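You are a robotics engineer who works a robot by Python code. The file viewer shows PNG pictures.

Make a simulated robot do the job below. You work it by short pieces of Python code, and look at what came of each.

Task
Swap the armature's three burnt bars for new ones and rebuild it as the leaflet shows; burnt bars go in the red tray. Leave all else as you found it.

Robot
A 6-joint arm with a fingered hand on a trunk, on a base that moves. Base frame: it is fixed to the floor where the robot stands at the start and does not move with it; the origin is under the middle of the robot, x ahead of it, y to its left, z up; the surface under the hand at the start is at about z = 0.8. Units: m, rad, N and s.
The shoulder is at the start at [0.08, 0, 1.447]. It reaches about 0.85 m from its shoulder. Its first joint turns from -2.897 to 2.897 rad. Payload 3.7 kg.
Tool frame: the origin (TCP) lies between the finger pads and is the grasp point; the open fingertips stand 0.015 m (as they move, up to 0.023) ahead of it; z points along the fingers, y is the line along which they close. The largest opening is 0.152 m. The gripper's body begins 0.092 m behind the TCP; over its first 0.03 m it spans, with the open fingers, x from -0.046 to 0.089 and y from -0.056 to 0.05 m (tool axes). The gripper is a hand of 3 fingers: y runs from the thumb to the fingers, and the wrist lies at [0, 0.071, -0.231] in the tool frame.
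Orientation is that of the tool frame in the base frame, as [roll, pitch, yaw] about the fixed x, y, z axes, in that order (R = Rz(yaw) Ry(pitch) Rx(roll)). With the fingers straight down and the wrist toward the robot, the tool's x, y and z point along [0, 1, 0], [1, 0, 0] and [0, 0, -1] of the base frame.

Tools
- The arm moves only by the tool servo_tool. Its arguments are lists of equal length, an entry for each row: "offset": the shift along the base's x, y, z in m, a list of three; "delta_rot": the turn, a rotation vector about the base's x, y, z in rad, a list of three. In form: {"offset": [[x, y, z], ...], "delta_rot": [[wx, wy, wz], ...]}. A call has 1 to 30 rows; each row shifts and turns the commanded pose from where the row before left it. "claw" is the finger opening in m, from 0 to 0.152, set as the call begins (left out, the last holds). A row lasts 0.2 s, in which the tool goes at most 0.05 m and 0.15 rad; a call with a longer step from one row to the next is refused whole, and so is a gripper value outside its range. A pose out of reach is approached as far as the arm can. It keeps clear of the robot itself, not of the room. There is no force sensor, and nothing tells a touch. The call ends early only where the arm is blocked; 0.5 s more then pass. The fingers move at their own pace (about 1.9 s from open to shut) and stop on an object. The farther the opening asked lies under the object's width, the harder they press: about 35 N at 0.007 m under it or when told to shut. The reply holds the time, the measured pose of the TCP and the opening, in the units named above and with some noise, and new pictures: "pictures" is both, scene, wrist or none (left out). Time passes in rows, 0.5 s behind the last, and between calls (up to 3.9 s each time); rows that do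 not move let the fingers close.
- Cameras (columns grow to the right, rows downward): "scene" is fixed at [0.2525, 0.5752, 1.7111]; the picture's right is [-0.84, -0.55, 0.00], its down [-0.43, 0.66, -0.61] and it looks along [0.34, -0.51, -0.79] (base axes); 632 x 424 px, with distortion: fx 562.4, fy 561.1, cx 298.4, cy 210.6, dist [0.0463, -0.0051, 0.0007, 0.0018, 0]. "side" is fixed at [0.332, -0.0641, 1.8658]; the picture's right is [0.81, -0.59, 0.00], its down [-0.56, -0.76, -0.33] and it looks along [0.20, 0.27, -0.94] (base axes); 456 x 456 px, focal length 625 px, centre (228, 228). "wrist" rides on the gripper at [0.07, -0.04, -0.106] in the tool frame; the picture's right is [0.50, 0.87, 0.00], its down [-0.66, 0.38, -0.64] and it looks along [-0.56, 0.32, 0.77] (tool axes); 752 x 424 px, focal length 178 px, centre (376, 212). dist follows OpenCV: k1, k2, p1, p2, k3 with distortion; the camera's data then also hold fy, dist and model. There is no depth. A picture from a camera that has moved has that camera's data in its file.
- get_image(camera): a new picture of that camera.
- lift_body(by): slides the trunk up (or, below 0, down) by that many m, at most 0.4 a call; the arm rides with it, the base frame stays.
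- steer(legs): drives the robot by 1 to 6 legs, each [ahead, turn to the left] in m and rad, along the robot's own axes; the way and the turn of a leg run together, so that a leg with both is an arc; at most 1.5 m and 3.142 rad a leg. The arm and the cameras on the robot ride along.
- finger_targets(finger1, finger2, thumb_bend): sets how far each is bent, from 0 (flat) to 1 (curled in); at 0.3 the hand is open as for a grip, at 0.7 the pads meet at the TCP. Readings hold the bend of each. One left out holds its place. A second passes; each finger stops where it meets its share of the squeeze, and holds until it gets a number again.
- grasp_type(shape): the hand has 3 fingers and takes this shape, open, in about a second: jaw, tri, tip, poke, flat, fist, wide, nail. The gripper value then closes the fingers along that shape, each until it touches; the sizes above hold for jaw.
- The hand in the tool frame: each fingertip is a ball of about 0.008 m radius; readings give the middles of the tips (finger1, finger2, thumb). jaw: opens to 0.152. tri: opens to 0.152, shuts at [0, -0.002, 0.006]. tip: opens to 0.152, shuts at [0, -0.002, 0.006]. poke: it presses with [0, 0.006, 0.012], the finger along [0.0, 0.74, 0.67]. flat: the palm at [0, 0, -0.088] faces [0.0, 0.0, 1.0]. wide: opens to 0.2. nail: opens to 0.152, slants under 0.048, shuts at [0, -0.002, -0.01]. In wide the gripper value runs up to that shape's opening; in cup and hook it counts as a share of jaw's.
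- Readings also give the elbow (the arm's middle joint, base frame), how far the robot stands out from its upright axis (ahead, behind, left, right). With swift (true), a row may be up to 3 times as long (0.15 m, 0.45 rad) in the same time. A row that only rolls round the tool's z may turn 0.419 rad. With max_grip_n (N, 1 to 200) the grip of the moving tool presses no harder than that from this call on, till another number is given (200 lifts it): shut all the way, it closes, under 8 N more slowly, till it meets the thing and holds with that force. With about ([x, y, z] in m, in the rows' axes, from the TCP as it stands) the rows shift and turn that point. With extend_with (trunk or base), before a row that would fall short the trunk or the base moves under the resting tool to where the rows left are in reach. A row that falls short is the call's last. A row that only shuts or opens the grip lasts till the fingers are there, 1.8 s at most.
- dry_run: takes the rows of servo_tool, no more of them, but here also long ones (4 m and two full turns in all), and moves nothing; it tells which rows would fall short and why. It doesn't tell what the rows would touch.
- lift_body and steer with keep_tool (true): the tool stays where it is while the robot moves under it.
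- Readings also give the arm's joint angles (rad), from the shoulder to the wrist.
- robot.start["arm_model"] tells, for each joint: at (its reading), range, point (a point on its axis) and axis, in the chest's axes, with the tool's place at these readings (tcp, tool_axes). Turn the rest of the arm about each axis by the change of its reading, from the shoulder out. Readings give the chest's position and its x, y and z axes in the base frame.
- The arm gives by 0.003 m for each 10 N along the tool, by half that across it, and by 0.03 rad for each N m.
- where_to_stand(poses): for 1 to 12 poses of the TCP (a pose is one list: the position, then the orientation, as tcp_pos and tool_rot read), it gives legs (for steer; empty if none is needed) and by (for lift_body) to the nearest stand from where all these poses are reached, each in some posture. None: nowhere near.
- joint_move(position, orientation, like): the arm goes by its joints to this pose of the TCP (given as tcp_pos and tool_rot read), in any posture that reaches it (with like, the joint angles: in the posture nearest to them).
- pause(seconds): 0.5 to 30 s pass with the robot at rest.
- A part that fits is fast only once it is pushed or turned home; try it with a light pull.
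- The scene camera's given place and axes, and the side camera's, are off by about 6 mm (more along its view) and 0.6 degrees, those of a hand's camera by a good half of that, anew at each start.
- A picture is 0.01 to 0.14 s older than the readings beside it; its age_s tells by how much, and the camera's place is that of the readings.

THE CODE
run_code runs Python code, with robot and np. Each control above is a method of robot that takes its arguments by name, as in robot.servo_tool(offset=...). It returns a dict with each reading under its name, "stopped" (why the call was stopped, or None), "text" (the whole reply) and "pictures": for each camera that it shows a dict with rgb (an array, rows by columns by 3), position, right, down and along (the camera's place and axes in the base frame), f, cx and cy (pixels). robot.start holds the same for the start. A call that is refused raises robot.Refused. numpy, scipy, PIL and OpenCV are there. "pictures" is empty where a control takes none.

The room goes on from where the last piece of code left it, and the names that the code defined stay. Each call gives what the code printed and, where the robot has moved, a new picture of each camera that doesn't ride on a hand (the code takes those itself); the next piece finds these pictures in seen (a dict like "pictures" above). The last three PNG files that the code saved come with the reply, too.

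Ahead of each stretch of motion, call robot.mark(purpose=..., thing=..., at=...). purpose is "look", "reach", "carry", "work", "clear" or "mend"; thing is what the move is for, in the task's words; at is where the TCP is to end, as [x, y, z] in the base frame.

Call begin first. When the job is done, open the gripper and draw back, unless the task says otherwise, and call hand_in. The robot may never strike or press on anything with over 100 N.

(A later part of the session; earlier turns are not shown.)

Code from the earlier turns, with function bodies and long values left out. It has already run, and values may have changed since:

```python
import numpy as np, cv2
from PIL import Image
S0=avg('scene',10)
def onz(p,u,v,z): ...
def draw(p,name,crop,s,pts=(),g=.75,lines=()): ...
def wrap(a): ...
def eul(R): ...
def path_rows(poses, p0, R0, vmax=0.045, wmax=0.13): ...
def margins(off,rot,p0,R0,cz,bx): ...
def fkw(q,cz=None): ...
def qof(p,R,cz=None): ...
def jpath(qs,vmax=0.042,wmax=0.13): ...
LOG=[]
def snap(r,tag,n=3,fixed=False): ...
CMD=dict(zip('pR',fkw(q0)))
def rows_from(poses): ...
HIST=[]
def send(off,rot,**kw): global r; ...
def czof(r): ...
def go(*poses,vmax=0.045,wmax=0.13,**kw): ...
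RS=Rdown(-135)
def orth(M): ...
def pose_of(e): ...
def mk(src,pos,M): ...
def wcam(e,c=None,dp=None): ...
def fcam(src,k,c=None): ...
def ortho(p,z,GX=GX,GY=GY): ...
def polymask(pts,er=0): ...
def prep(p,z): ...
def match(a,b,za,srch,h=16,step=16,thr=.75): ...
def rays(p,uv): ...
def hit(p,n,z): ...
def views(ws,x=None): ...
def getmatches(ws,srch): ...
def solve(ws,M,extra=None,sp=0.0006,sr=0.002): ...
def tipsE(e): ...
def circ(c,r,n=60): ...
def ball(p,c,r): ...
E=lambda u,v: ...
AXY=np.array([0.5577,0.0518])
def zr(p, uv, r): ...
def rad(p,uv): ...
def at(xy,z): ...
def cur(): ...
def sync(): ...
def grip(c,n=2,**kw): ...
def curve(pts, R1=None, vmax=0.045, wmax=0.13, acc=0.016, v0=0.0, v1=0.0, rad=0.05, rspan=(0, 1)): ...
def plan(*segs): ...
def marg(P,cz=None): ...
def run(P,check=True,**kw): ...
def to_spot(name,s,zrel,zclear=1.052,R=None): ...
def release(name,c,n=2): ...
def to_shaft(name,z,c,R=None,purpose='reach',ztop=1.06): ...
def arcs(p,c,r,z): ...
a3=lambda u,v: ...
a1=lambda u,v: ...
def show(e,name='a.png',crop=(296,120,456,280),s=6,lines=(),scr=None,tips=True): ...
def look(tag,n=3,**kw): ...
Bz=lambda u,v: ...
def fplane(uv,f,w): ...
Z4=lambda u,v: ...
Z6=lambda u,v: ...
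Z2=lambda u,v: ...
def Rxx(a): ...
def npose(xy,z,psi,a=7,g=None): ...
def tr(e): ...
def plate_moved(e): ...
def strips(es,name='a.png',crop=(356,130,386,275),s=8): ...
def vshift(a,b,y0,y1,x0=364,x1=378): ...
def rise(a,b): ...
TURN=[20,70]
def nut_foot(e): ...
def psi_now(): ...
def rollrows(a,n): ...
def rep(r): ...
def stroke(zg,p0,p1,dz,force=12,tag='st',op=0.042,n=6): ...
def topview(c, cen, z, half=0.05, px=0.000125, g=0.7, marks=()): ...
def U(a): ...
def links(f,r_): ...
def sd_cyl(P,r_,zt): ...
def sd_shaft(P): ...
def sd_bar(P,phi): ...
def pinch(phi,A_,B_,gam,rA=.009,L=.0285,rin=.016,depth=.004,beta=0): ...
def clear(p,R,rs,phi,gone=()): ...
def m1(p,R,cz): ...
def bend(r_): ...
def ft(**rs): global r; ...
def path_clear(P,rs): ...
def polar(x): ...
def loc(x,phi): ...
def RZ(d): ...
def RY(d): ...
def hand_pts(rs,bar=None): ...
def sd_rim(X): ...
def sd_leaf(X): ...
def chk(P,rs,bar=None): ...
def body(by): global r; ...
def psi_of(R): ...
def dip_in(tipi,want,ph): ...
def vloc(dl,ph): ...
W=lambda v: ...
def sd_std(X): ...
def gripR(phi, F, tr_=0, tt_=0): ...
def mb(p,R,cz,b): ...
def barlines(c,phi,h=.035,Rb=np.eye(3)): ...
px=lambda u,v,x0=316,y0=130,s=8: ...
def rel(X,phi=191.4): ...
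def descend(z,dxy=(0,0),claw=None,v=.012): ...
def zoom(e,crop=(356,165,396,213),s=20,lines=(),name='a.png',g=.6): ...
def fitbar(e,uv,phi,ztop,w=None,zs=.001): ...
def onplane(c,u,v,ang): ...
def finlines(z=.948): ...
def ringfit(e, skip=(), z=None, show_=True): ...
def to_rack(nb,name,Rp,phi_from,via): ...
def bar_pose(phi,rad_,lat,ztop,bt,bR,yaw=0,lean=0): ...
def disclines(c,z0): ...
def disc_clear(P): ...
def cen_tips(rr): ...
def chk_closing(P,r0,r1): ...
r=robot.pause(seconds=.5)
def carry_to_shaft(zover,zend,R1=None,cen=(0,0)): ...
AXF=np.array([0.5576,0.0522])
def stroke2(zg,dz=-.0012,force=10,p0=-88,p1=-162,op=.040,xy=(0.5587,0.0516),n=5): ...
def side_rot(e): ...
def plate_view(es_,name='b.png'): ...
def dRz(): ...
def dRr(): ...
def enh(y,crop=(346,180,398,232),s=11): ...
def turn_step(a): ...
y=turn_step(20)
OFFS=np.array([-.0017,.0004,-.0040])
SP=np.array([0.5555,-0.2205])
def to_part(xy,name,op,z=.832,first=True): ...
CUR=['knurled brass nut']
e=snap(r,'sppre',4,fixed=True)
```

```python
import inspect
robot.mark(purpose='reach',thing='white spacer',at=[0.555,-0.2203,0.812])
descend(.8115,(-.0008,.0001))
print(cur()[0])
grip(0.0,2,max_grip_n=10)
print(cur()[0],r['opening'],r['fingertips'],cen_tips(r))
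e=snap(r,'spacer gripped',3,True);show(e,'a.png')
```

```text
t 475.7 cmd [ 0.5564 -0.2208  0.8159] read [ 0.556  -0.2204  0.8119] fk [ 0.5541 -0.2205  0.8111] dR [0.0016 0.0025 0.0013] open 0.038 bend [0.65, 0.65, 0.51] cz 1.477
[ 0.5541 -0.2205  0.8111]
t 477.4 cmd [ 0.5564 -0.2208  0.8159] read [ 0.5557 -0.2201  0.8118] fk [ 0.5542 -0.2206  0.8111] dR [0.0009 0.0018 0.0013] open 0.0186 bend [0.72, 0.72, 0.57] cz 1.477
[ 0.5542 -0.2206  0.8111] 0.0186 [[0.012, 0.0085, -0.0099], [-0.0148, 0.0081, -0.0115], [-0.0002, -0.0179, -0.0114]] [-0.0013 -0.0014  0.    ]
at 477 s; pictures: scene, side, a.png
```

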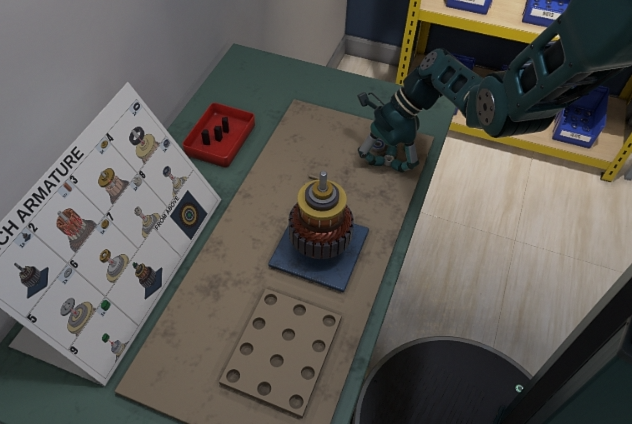

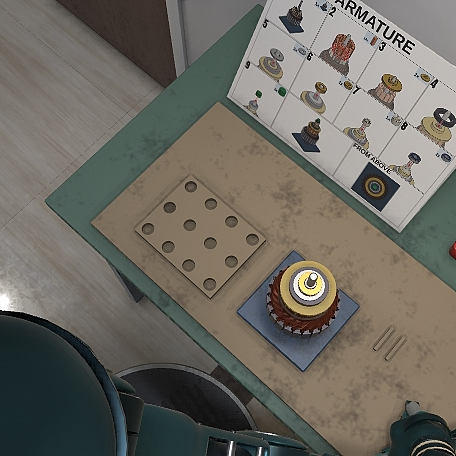

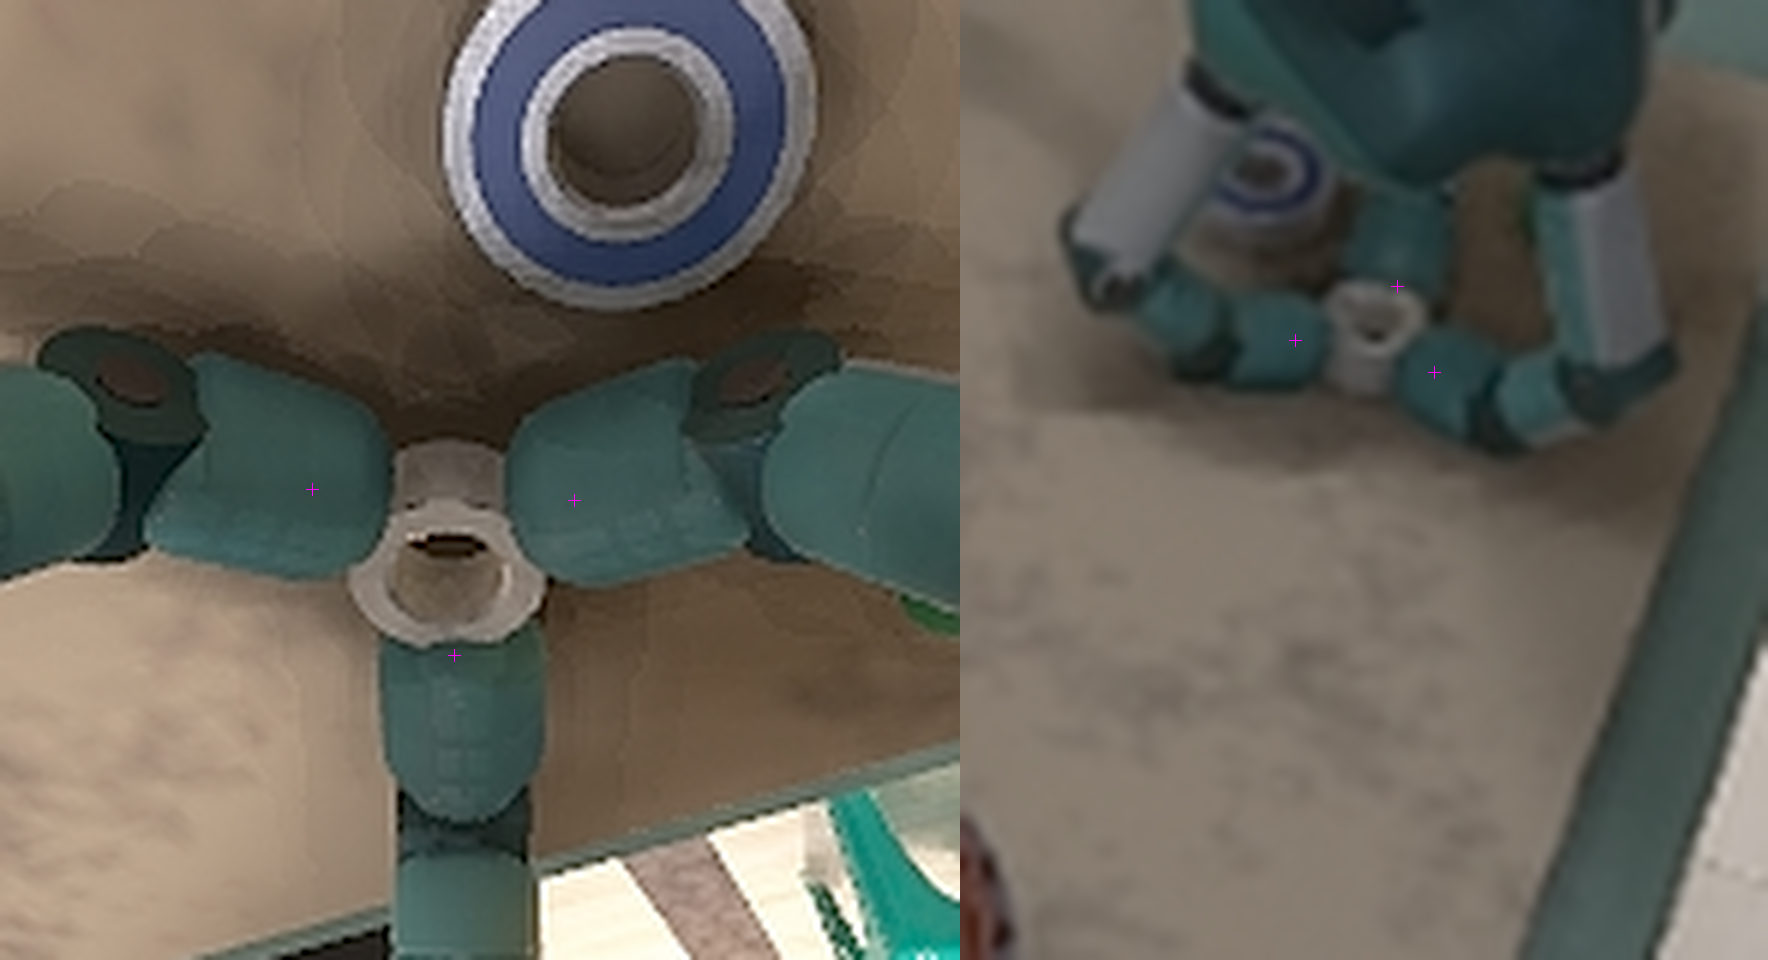

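```python
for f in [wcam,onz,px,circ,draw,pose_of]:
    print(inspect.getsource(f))
e=LOG[-1];c=wcam(e);p0=pose_of(e)[0]
for z in (.826,.827,.828):
    print(z,onz(c,(296+447/6,120+577/6),z)-p0)
show(e,'a.png',crop=(346,180,396,236),s=16,lines=[circ(at(onz(c,(296+447/6,120+577/6),.827)[:2],z),rr) for z,rr in((.827,.011),(.827,.0065),(.8135,.011))],tips=False)
```

```text
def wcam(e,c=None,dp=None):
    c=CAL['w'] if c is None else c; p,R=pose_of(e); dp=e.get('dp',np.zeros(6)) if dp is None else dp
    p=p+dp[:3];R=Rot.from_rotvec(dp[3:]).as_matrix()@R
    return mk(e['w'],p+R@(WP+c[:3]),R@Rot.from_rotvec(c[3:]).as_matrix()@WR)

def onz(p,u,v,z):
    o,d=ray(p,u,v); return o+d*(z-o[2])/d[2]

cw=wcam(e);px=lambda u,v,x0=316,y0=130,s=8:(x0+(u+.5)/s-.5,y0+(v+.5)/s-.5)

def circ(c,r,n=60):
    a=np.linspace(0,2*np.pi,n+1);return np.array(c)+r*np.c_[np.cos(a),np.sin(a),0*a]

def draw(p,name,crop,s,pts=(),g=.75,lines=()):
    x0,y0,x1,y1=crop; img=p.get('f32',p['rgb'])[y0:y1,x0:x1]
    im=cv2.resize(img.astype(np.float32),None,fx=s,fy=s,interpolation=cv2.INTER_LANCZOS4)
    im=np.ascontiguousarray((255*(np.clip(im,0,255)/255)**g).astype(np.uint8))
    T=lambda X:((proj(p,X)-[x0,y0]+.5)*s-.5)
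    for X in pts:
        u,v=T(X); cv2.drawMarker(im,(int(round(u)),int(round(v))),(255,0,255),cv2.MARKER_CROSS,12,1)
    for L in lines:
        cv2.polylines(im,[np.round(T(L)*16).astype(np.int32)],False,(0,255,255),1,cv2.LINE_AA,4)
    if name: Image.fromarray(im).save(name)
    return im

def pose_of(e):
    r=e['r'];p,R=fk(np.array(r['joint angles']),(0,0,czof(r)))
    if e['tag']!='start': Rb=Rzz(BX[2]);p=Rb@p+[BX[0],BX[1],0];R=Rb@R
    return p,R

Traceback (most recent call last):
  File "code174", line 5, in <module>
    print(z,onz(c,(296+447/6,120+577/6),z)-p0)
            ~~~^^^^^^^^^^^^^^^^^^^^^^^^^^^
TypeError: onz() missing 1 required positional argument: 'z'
at 477 s; pictures: none, as the robot has not moved
```

```python
uv=px(447,577,296,120,6)
for z in (.826,.827,.828):
    print(z,onz(c,*uv,z)-p0)
q=onz(c,*uv,.827)
show(e,'a.png',crop=(346,180,396,236),s=16,lines=[circ(at(q[:2],z),rr) for z,rr in((.827,.011),(.827,.0065),(.8135,.011))],tips=False)
```

```text
0.826 [-0.0007  0.0011  0.0149]
0.827 [0.0001 0.0009 0.0159]
0.828 [0.001  0.0006 0.0169]
at 477 s; pictures: a.png
```

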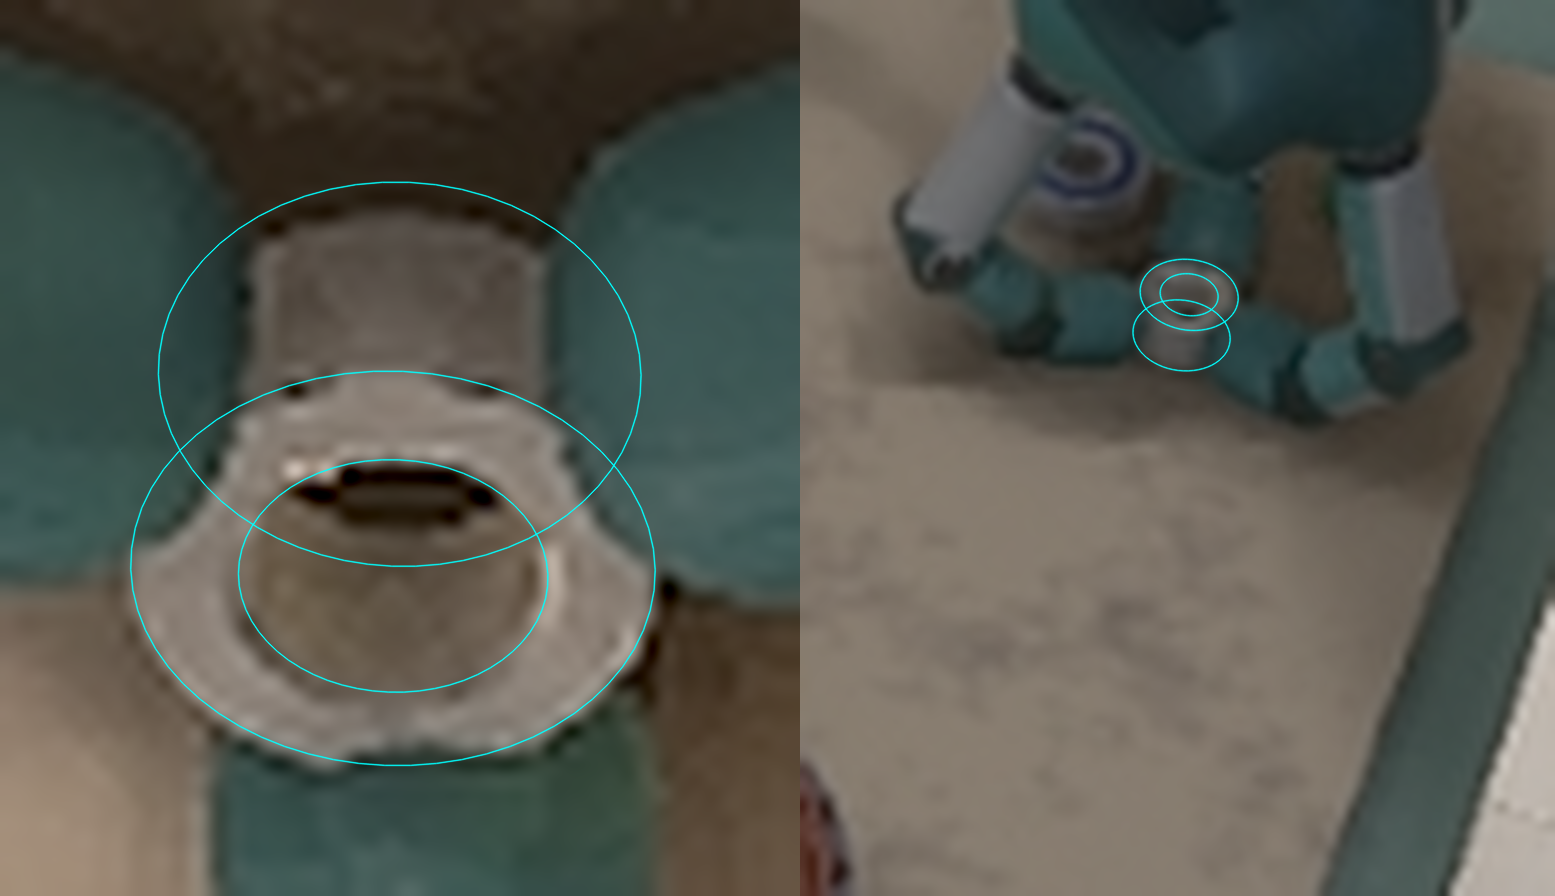

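```python
robot.mark(purpose='carry',thing='white spacer',at=[0.5577,0.0512,0.993])
carry_to_shaft(1.046,1.033,cen=(0.0001,0.001))
print(cur()[0],r['opening'],r['fingertips'],cen_tips(r))
e=snap(r,'spacer over shaft',3,True)
p0=pose_of(e)[0];q=p0+[.0001,.0009,.0159]
show(e,'a.png',crop=(336,160,406,240),s=11,lines=[circ(q,.011),circ(q,.0065),circ(at(AXF,1.031),.006),circ(at(AXF,.995),.016)],tips=False)
show(e,'b.png',tips=False)
```

```text
14 [0.66, 0.6, 0.5, 0.39, 0.28, 0.21, 0.19, 0.17, 0.16, 0.18, 0.22, 0.26, 0.31, 0.34]
[197, 197, 197, 197, 186, 154, 117, 79, 99, 99, 99, 99, 99, 99]
t 480.6 cmd [0.5591 0.0506 1.0355] read [0.5585 0.0511 1.0305] fk [0.5569 0.0519 1.0312] dR [-0.0008  0.0009  0.0031] open 0.0184 bend [0.72, 0.72, 0.57] cz 1.477
[0.5569 0.0519 1.0312] 0.0184 [[0.013, 0.008, -0.011], [-0.0136, 0.0081, -0.0106], [-0.0002, -0.0179, -0.0114]] [-0.0003 -0.0015  0.    ]
at 481 s; pictures: scene, side, a.png, b.png
```

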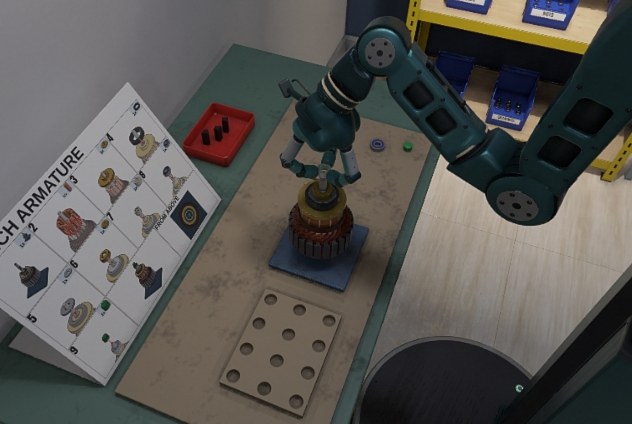

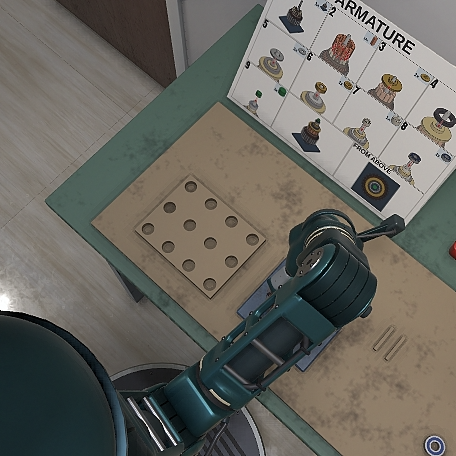

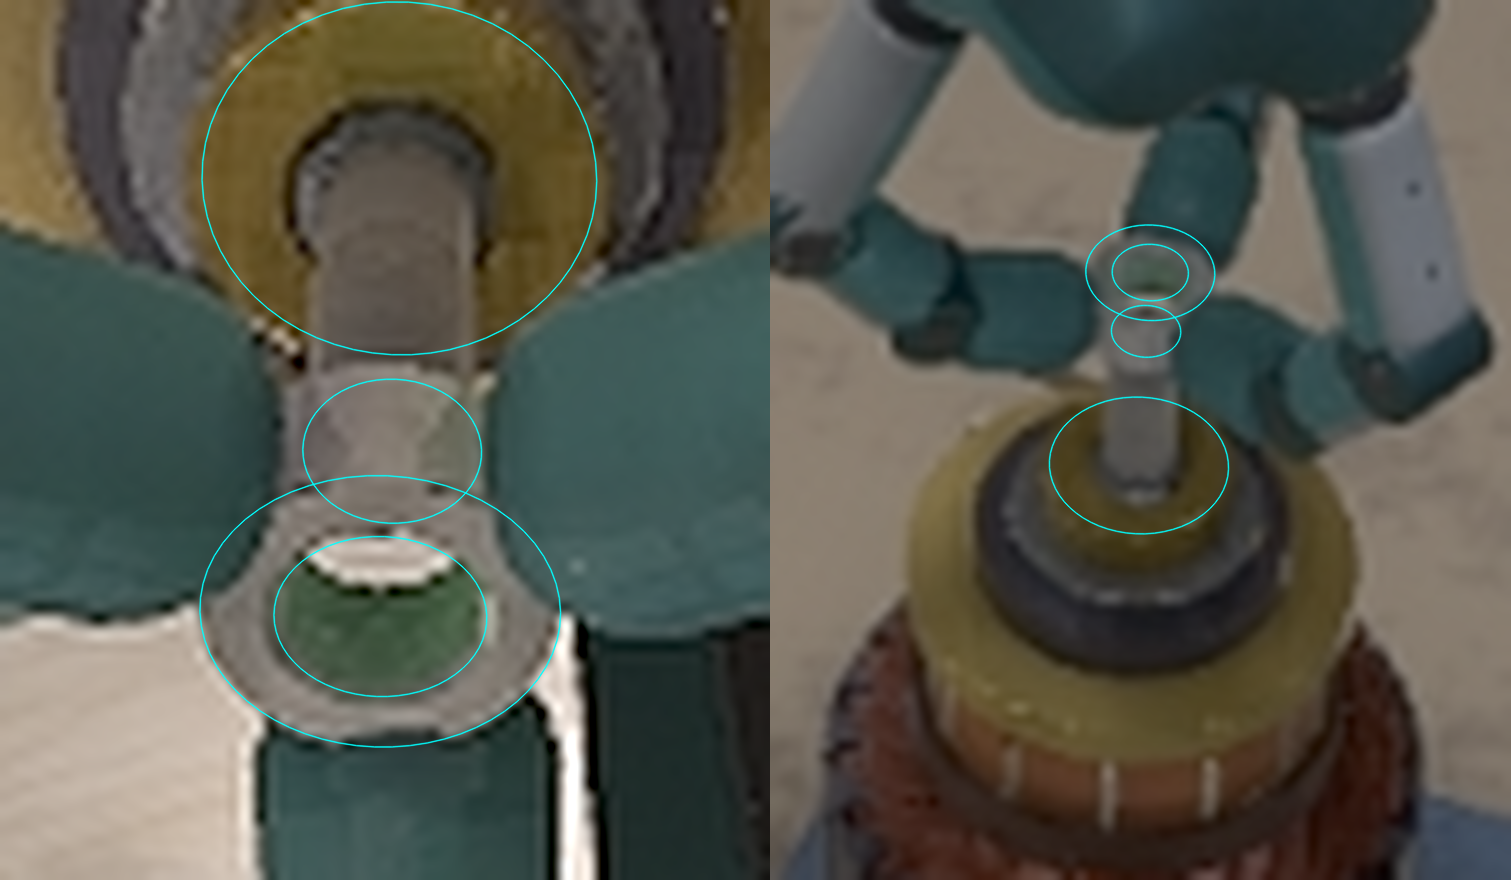

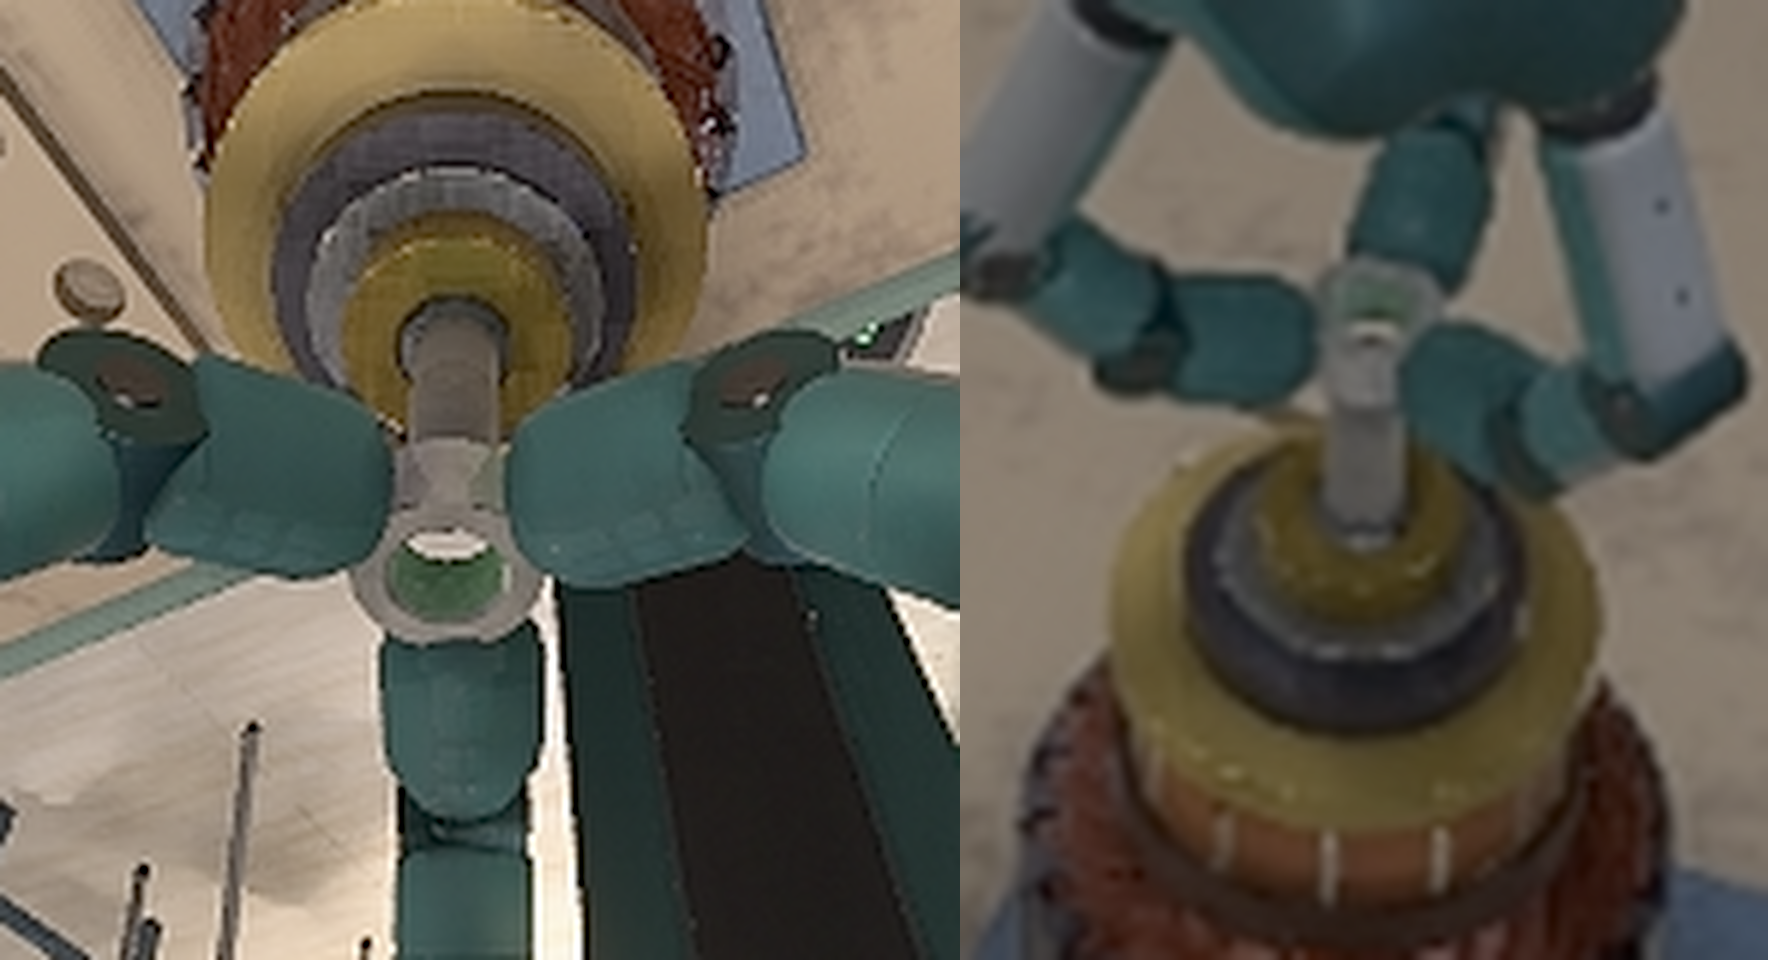

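```python
descend(1.021,(.0005,-.0004),v=.005)
lag=cur()[0][2]-1.021;print('lag',lag,r['opening'],r['fingertips'])
if lag<.0015 and abs(r['opening']-.0185)<.001:
    descend(.9935,v=.009)
    print(cur()[0],r['opening'],r['fingertips'],cen_tips(r))
e=snap(r,'spacer down',3,True)
show(e,'a.png',crop=(336,160,406,240),s=11,lines=[circ(at(AXF,1.009),.011),circ(at(AXF,1.031),.006),circ(at(AXF,.995),.016)],tips=False)
show(e,'b.png',tips=False)
```

```text
t 481.7 cmd [0.5596 0.0502 1.0253] read [0.5578 0.0507 1.0211] fk [0.5567 0.0511 1.0203] dR [0.0004 0.0042 0.0033] open 0.0184 bend [0.72, 0.72, 0.57] cz 1.477
lag -0.0007051920266230027 0.0184 [[0.013, 0.008, -0.011], [-0.0136, 0.0081, -0.0106], [-0.0002, -0.0179, -0.0114]]
t 483.4 cmd [0.5596 0.0502 0.9985] read [0.5586 0.05   0.9941] fk [0.5577 0.0508 0.9941] dR [0.0003 0.0023 0.0027] open 0.0186 bend [0.72, 0.72, 0.57] cz 1.477
[0.5577 0.0508 0.9941] 0.0186 [[0.013, 0.008, -0.011], [-0.0136, 0.0081, -0.0106], [-0.0002, -0.0179, -0.0114]] [-0.0003 -0.0015  0.    ]
at 483 s; pictures: scene, side, a.png, b.png
```

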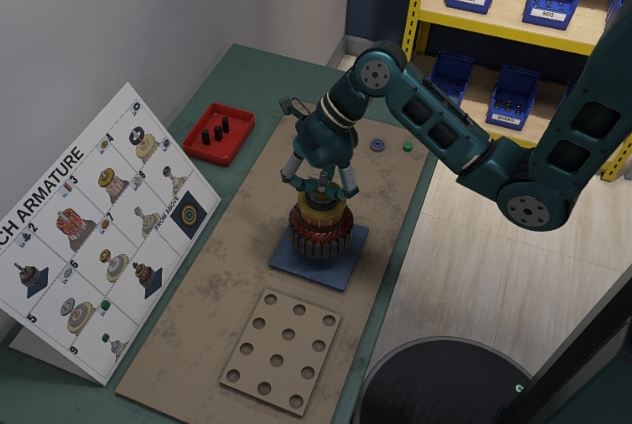

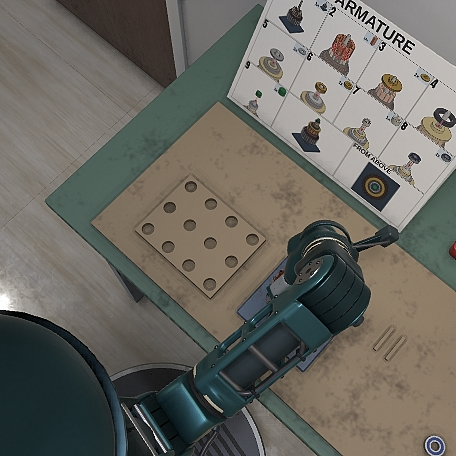

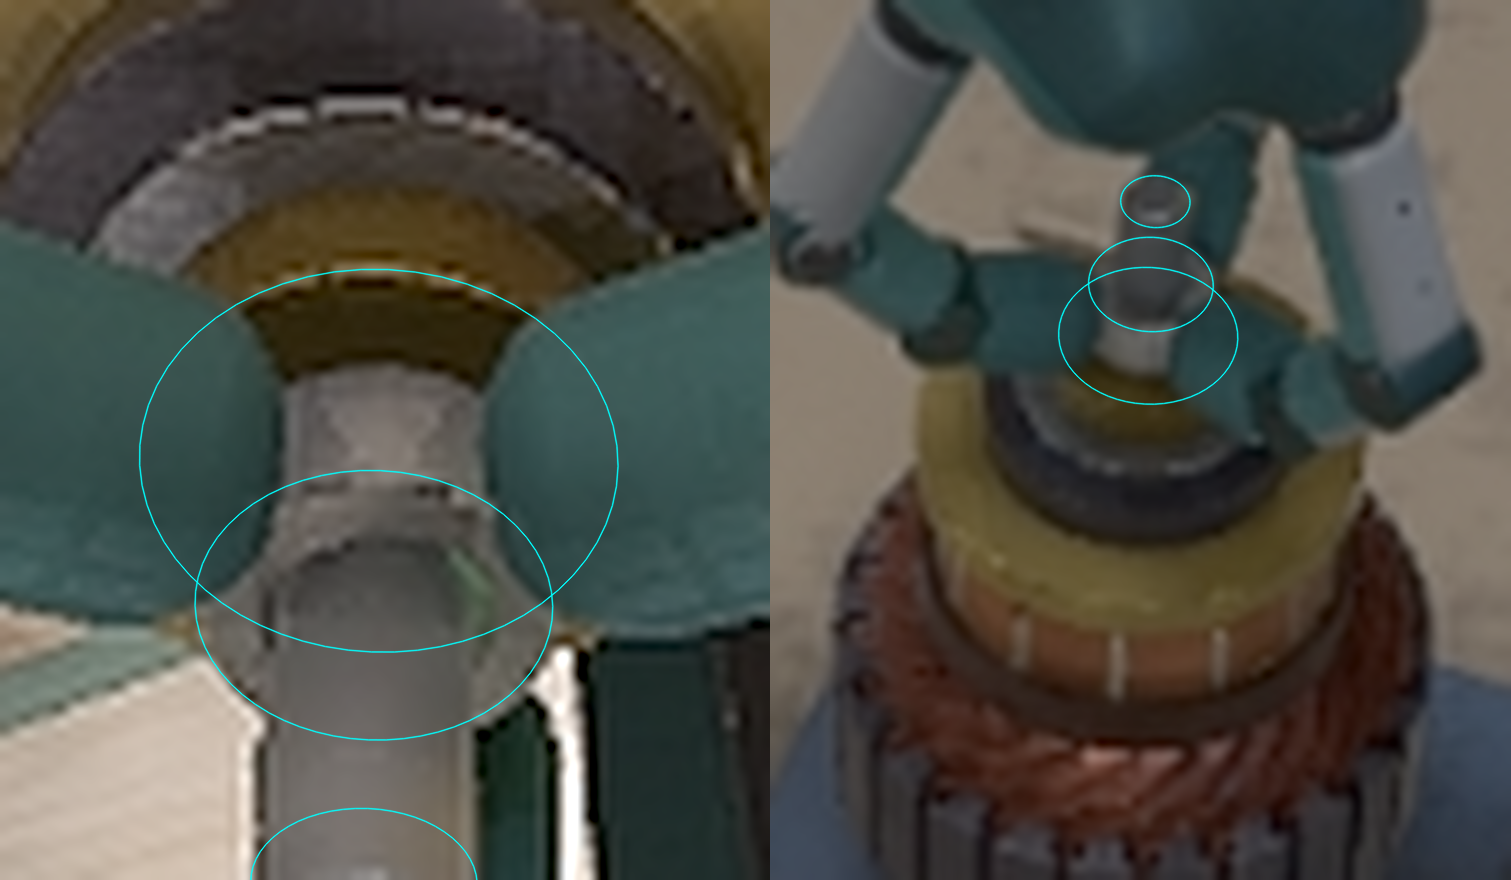

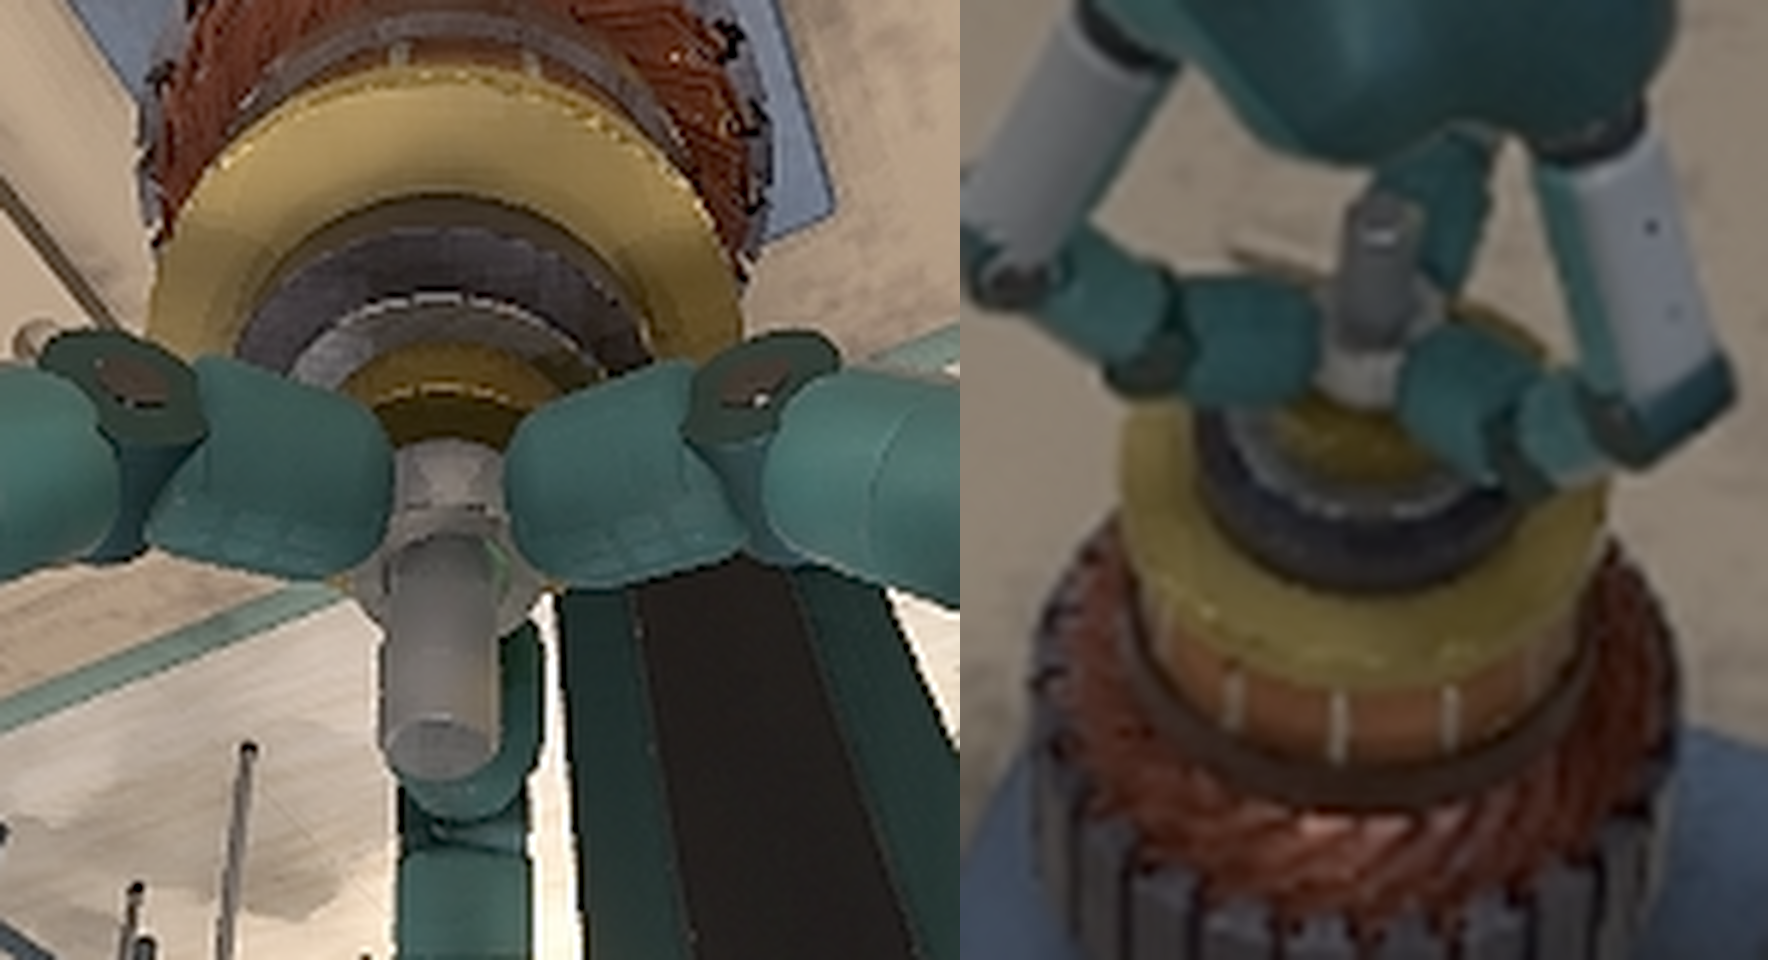

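```python
robot.mark(purpose='work',thing='white spacer',at=[0.5577,0.0510,0.992])
send([[0,0,-.002],[0,0,-.002],[0,0,-.001]],[[0,0,0]]*3)
print(cur()[0],cur()[0]-CMD['p'],r['opening'],r['fingertips'])
e=snap(r,'spacer pressed',3,True)
show(e,'a.png',crop=(336,160,406,240),s=11,lines=[circ(at(AXF,1.009),.011),circ(at(AXF,1.031),.006),circ(at(AXF,.995),.016)],tips=False)
for i in range(3,22): print(i,LOG[i]['tag'],np.round(pose_of(LOG[i])[0],4),LOG[i]['r']['opening'],round(psi_of(pose_of(LOG[i])[1])),'s' in LOG[i])
```

```text
t 484.5 cmd [0.5596 0.0502 0.9935] read [0.5582 0.0502 0.9933] fk [0.5585 0.0506 0.9929] dR [ 0.0019 -0.0029  0.0014] open 0.0191 bend [0.72, 0.72, 0.57] cz 1.477
[0.5585 0.0506 0.9929] [-0.0011  0.0004 -0.0006] 0.0191 [[0.013, 0.008, -0.011], [-0.0136, 0.0081, -0.0106], [-0.0002, -0.0179, -0.0114]]
3 above [0.5538 0.0481 1.0742] 0.0483 -135 True
4 cap_pre [0.5557 0.0527 1.0337] 0.0349 -135 True
5 cap_grip [0.559  0.051  1.0351] 0.0146 -135 True
6 cap_pull [0.56   0.0511 1.0446] 0.0151 -135 True
7 cap_low [ 0.5387 -0.2798  0.8367] 0.0151 -135 True
8 cap_down [ 0.54   -0.2803  0.8282] 0.0151 -135 True
9 cap_down2 [ 0.5398 -0.28    0.8258] 0.0151 -135 True
10 cap_down3 [ 0.5403 -0.2804  0.8251] 0.0152 -135 True
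11 cap_rel [ 0.5392 -0.279   0.8255] 0.0257 -135 True
12 bear_pre [0.5568 0.0519 1.0196] 0.0475 -135 True
13 bear_grip [0.5569 0.0518 1.0196] 0.0264 -135 True
14 bear_pull [0.5579 0.0524 1.0291] 0.0271 -135 True
15 bear_rel [ 0.595  -0.249   0.8272] 0.0472 -135 True
16 sp_pre [0.5573 0.0508 1.0075] 0.0425 -135 True
17 sp_grip [0.5582 0.0515 1.0099] 0.0301 -135 True
18 sp_pull [0.5582 0.0517 1.0251] 0.0178 -135 True
19 sp_rel [ 0.5555 -0.2202  0.8277] 0.0411 -135 True
20 col_pre [0.5573 0.052  0.9977] 0.0515 -135 True
21 col_grip [0.5566 0.0521 0.9987] 0.031 -135 True
at 484 s; pictures: scene, side, a.png
```

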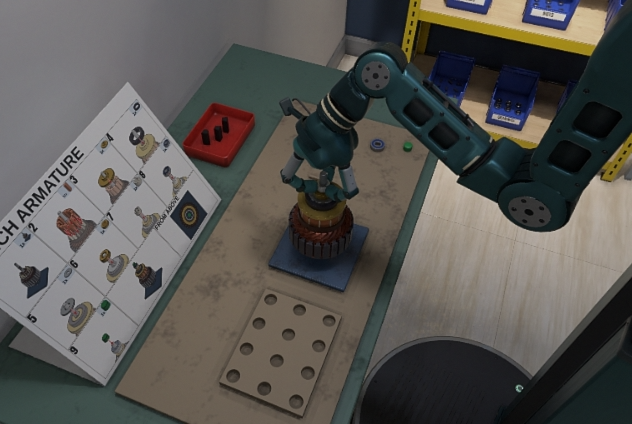

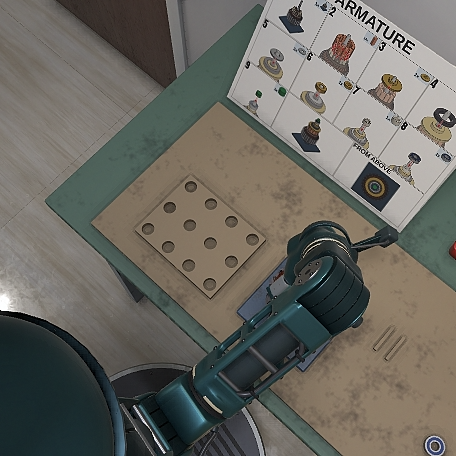

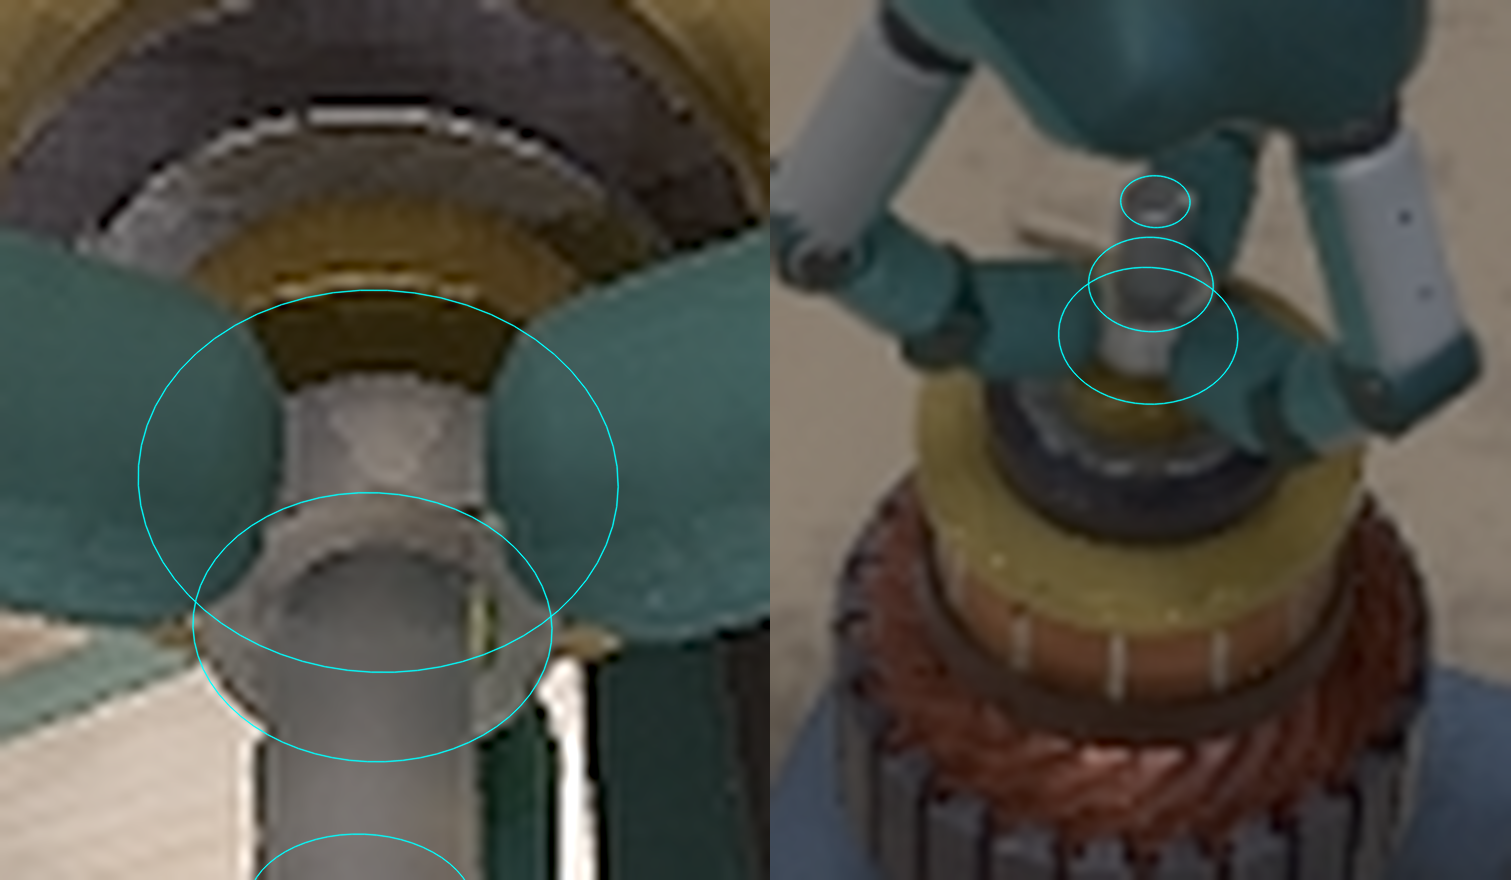

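```python
for i,(p_,R_,rr) in enumerate(HIST[:40]):
    try:
        f_=pose_of(dict(r=rr,tag='x'))[0]
        print(i,rr['clock'],np.round(p_,4),np.round(f_-p_,4),rr['opening'],rr.get('shape'))
    except Exception as ex: print(i,ex)
Image.fromarray(np.hstack([draw(wcam(LOG[i]),None,(326,150,426,260),4.5) for i in (15+1,17,18)])).save('a.png')
print([k for k in S0] if isinstance(S0,dict) else type(S0))
```

```text
0 7.2 [ 0.6  -0.08  1.04] [0.0002 0.0007 0.0008] 0.0483 jaw
1 8.7 [0.555 0.047 1.075] [-0.0012  0.0011 -0.0008] 0.0483 jaw
2 9.7 [0.5577 0.0518 1.0355] [-0.002   0.0009 -0.0018] 0.0349 jaw
3 10.4 [0.5577 0.0518 1.0355] [ 0.0003 -0.0004 -0.0003] 0.0351 jaw
4 11.9 [0.5577 0.0518 1.0355] [ 0.0013 -0.0008 -0.0004] 0.0146 jaw
5 13.0 [0.5577 0.0518 1.0435] [ 0.0023 -0.0007  0.0011] 0.0151 jaw
6 16.6 [ 0.54  -0.28   0.838] [-0.0013  0.0002 -0.0013] 0.0151 jaw
7 17.7 [ 0.54   -0.28    0.8285] [-0.     -0.0003 -0.0003] 0.0151 jaw
8 18.4 [ 0.54   -0.28    0.8265] [-0.0002  0.     -0.0007] 0.0151 jaw
9 19.3 [ 0.54   -0.28    0.8235] [ 0.0003 -0.0004  0.0016] 0.0152 jaw
10 20.2 [ 0.54   -0.28    0.8265] [-0.0008  0.001  -0.001 ] 0.0257 jaw
11 23.9 [0.5577 0.0518 1.0205] [-0.0009  0.0001 -0.0009] 0.0475 jaw
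12 25.2 [0.5577 0.0518 1.0205] [-0.0008  0.     -0.0009] 0.0264 jaw
13 26.3 [0.5577 0.0518 1.0295] [ 0.0002  0.0006 -0.0004] 0.0271 jaw
14 30.4 [ 0.595 -0.247  0.827] [-0.0008 -0.0011 -0.0004] 0.027 jaw
15 31.9 [ 0.595 -0.247  0.827] [-0.     -0.002   0.0002] 0.0472 jaw
16 35.1 [0.5577 0.0518 1.009 ] [-0.0004 -0.001  -0.0015] 0.0425 jaw
17 35.8 [0.5577 0.0523 1.0105] [ 0.0005 -0.0008 -0.0006] 0.0301 jaw
18 37.4 [0.5577 0.0523 1.0255] [ 0.0005 -0.0006 -0.0004] 0.0178 jaw
19 41.5 [ 0.555  -0.22    0.8288] [ 0.0005 -0.0002 -0.0011] 0.0169 jaw
20 42.9 [ 0.555  -0.22    0.8288] [ 0.0005 -0.0002 -0.0011] 0.0411 jaw
21 46.3 [0.5577 0.0518 0.9992] [-0.0004  0.0002 -0.0015] 0.0515 jaw
22 48.2 [0.5577 0.0518 0.9992] [-0.0011  0.0003 -0.0005] 0.031 jaw
23 49.6 [0.5577 0.0518 1.0112] [-0.0004  0.0004 -0.0014] 0.0258 jaw
24 52.3 [0.5577 0.0518 0.9697] [-0.0005 -0.0001 -0.0003] 0.1016 jaw
25 53.2 [0.5577 0.0518 0.9687] [-0.0008 -0.0002 -0.0009] 0.0883 jaw
26 54.2 [0.5577 0.0518 0.9737] [-0.0018 -0.0002 -0.0045] 0.0763 jaw
27 54.9 [0.5577 0.0518 0.9762] [-0.0005 -0.0005 -0.005 ] 0.0763 jaw
28 56.5 [0.5577 0.0518 0.9972] [ 0.0004 -0.0007 -0.0005] 0.0999 jaw
29 59.4 [0.5577 0.0518 0.9972] [ 0.0015 -0.0002  0.0015] 0.0249 jaw
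30 60.6 [0.5577 0.0518 0.9978] [0.0011 0.     0.0007] 0.0232 jaw
31 64.1 [0.5577 0.0518 0.9978] [ 0.0002 -0.0004 -0.0009] 0.046 nail
32 65.1 [0.5554 0.0509 0.9849] [-0.0002 -0.0004 -0.0012] 0.0418 nail
33 66.7 [0.5554 0.0509 0.9849] [ 0.0003 -0.0003 -0.0006] 0.0289 nail
34 67.9 [0.5577 0.0518 0.9818] [ 0.0001  0.0005 -0.0004] 0.0429 nail
35 69.2 [0.5577 0.0518 0.9818] [-0.0008  0.0005 -0.0017] 0.0308 nail
36 70.4 [0.5577 0.0518 0.982 ] [-0.0015 -0.0003 -0.0021] 0.0306 nail
37 72.3 [0.5577 0.0518 0.9825] [-0.0003 -0.0002 -0.0011] 0.0299 nail
38 72.8 [0.5577 0.0518 0.9855] [-0.0004 -0.0001 -0.0035] 0.0301 nail
39 75.4 [0.5577 0.0518 0.9826] [-0.0003 -0.0003 -0.0008] 0.0409 nail
['position', 'right', 'down', 'along', 'f', 'cx', 'cy', 'fy', 'dist', 'model', 'age_s', 'rgb', 'f32']
at 484 s; pictures: a.png
```

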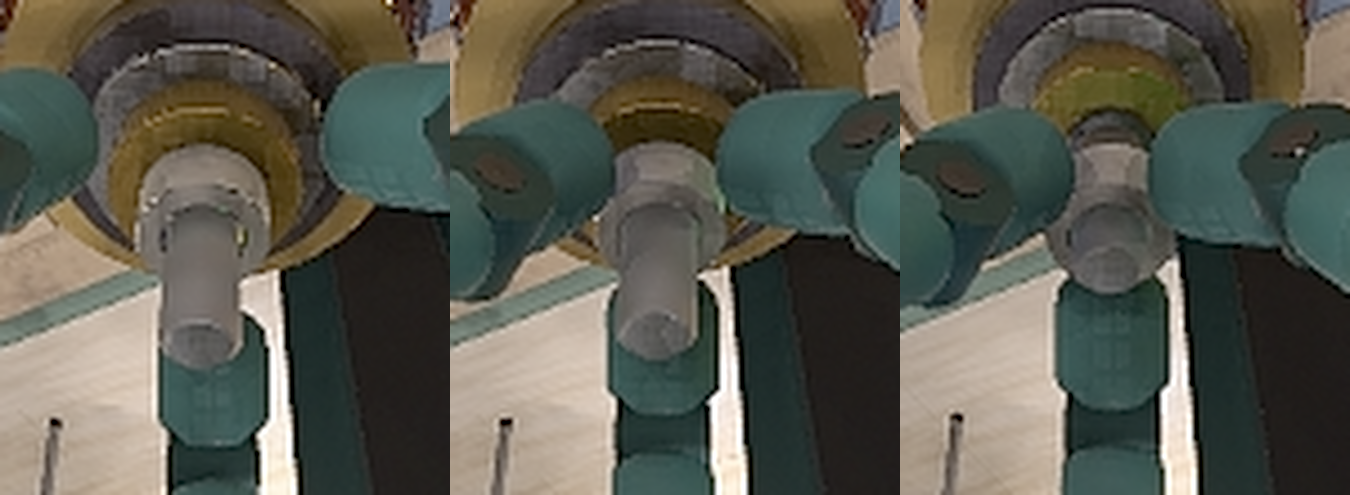

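```python
robot.mark(purpose='work',thing='white spacer',at=[0.558,0.0508,0.995])
send([[0,0,.003],[0,0,.003]],[[0,0,0]]*2)
print(cur()[0],cur()[0]-CMD['p'],r['opening'],r['fingertips'])
e=snap(r,'spacer pull',3,True)
show(e,'a.png',crop=(336,160,406,240),s=11,lines=[circ(at(AXF,1.009),.011),circ(at(AXF,1.031),.006),circ(at(AXF,.995),.016)],tips=False)
```

```text
t 485.4 cmd [0.5596 0.0502 0.9995] read [0.5587 0.0501 0.9957] fk [0.5581 0.0505 0.9952] dR [0.0012 0.0019 0.0032] open 0.0183 bend [0.72, 0.72, 0.57] cz 1.477
[0.5581 0.0505 0.9952] [-0.0015  0.0003 -0.0043] 0.0183 [[0.013, 0.008, -0.011], [-0.0136, 0.0081, -0.0106], [-0.0002, -0.0179, -0.0114]]
at 485 s; pictures: scene, side, a.png
```

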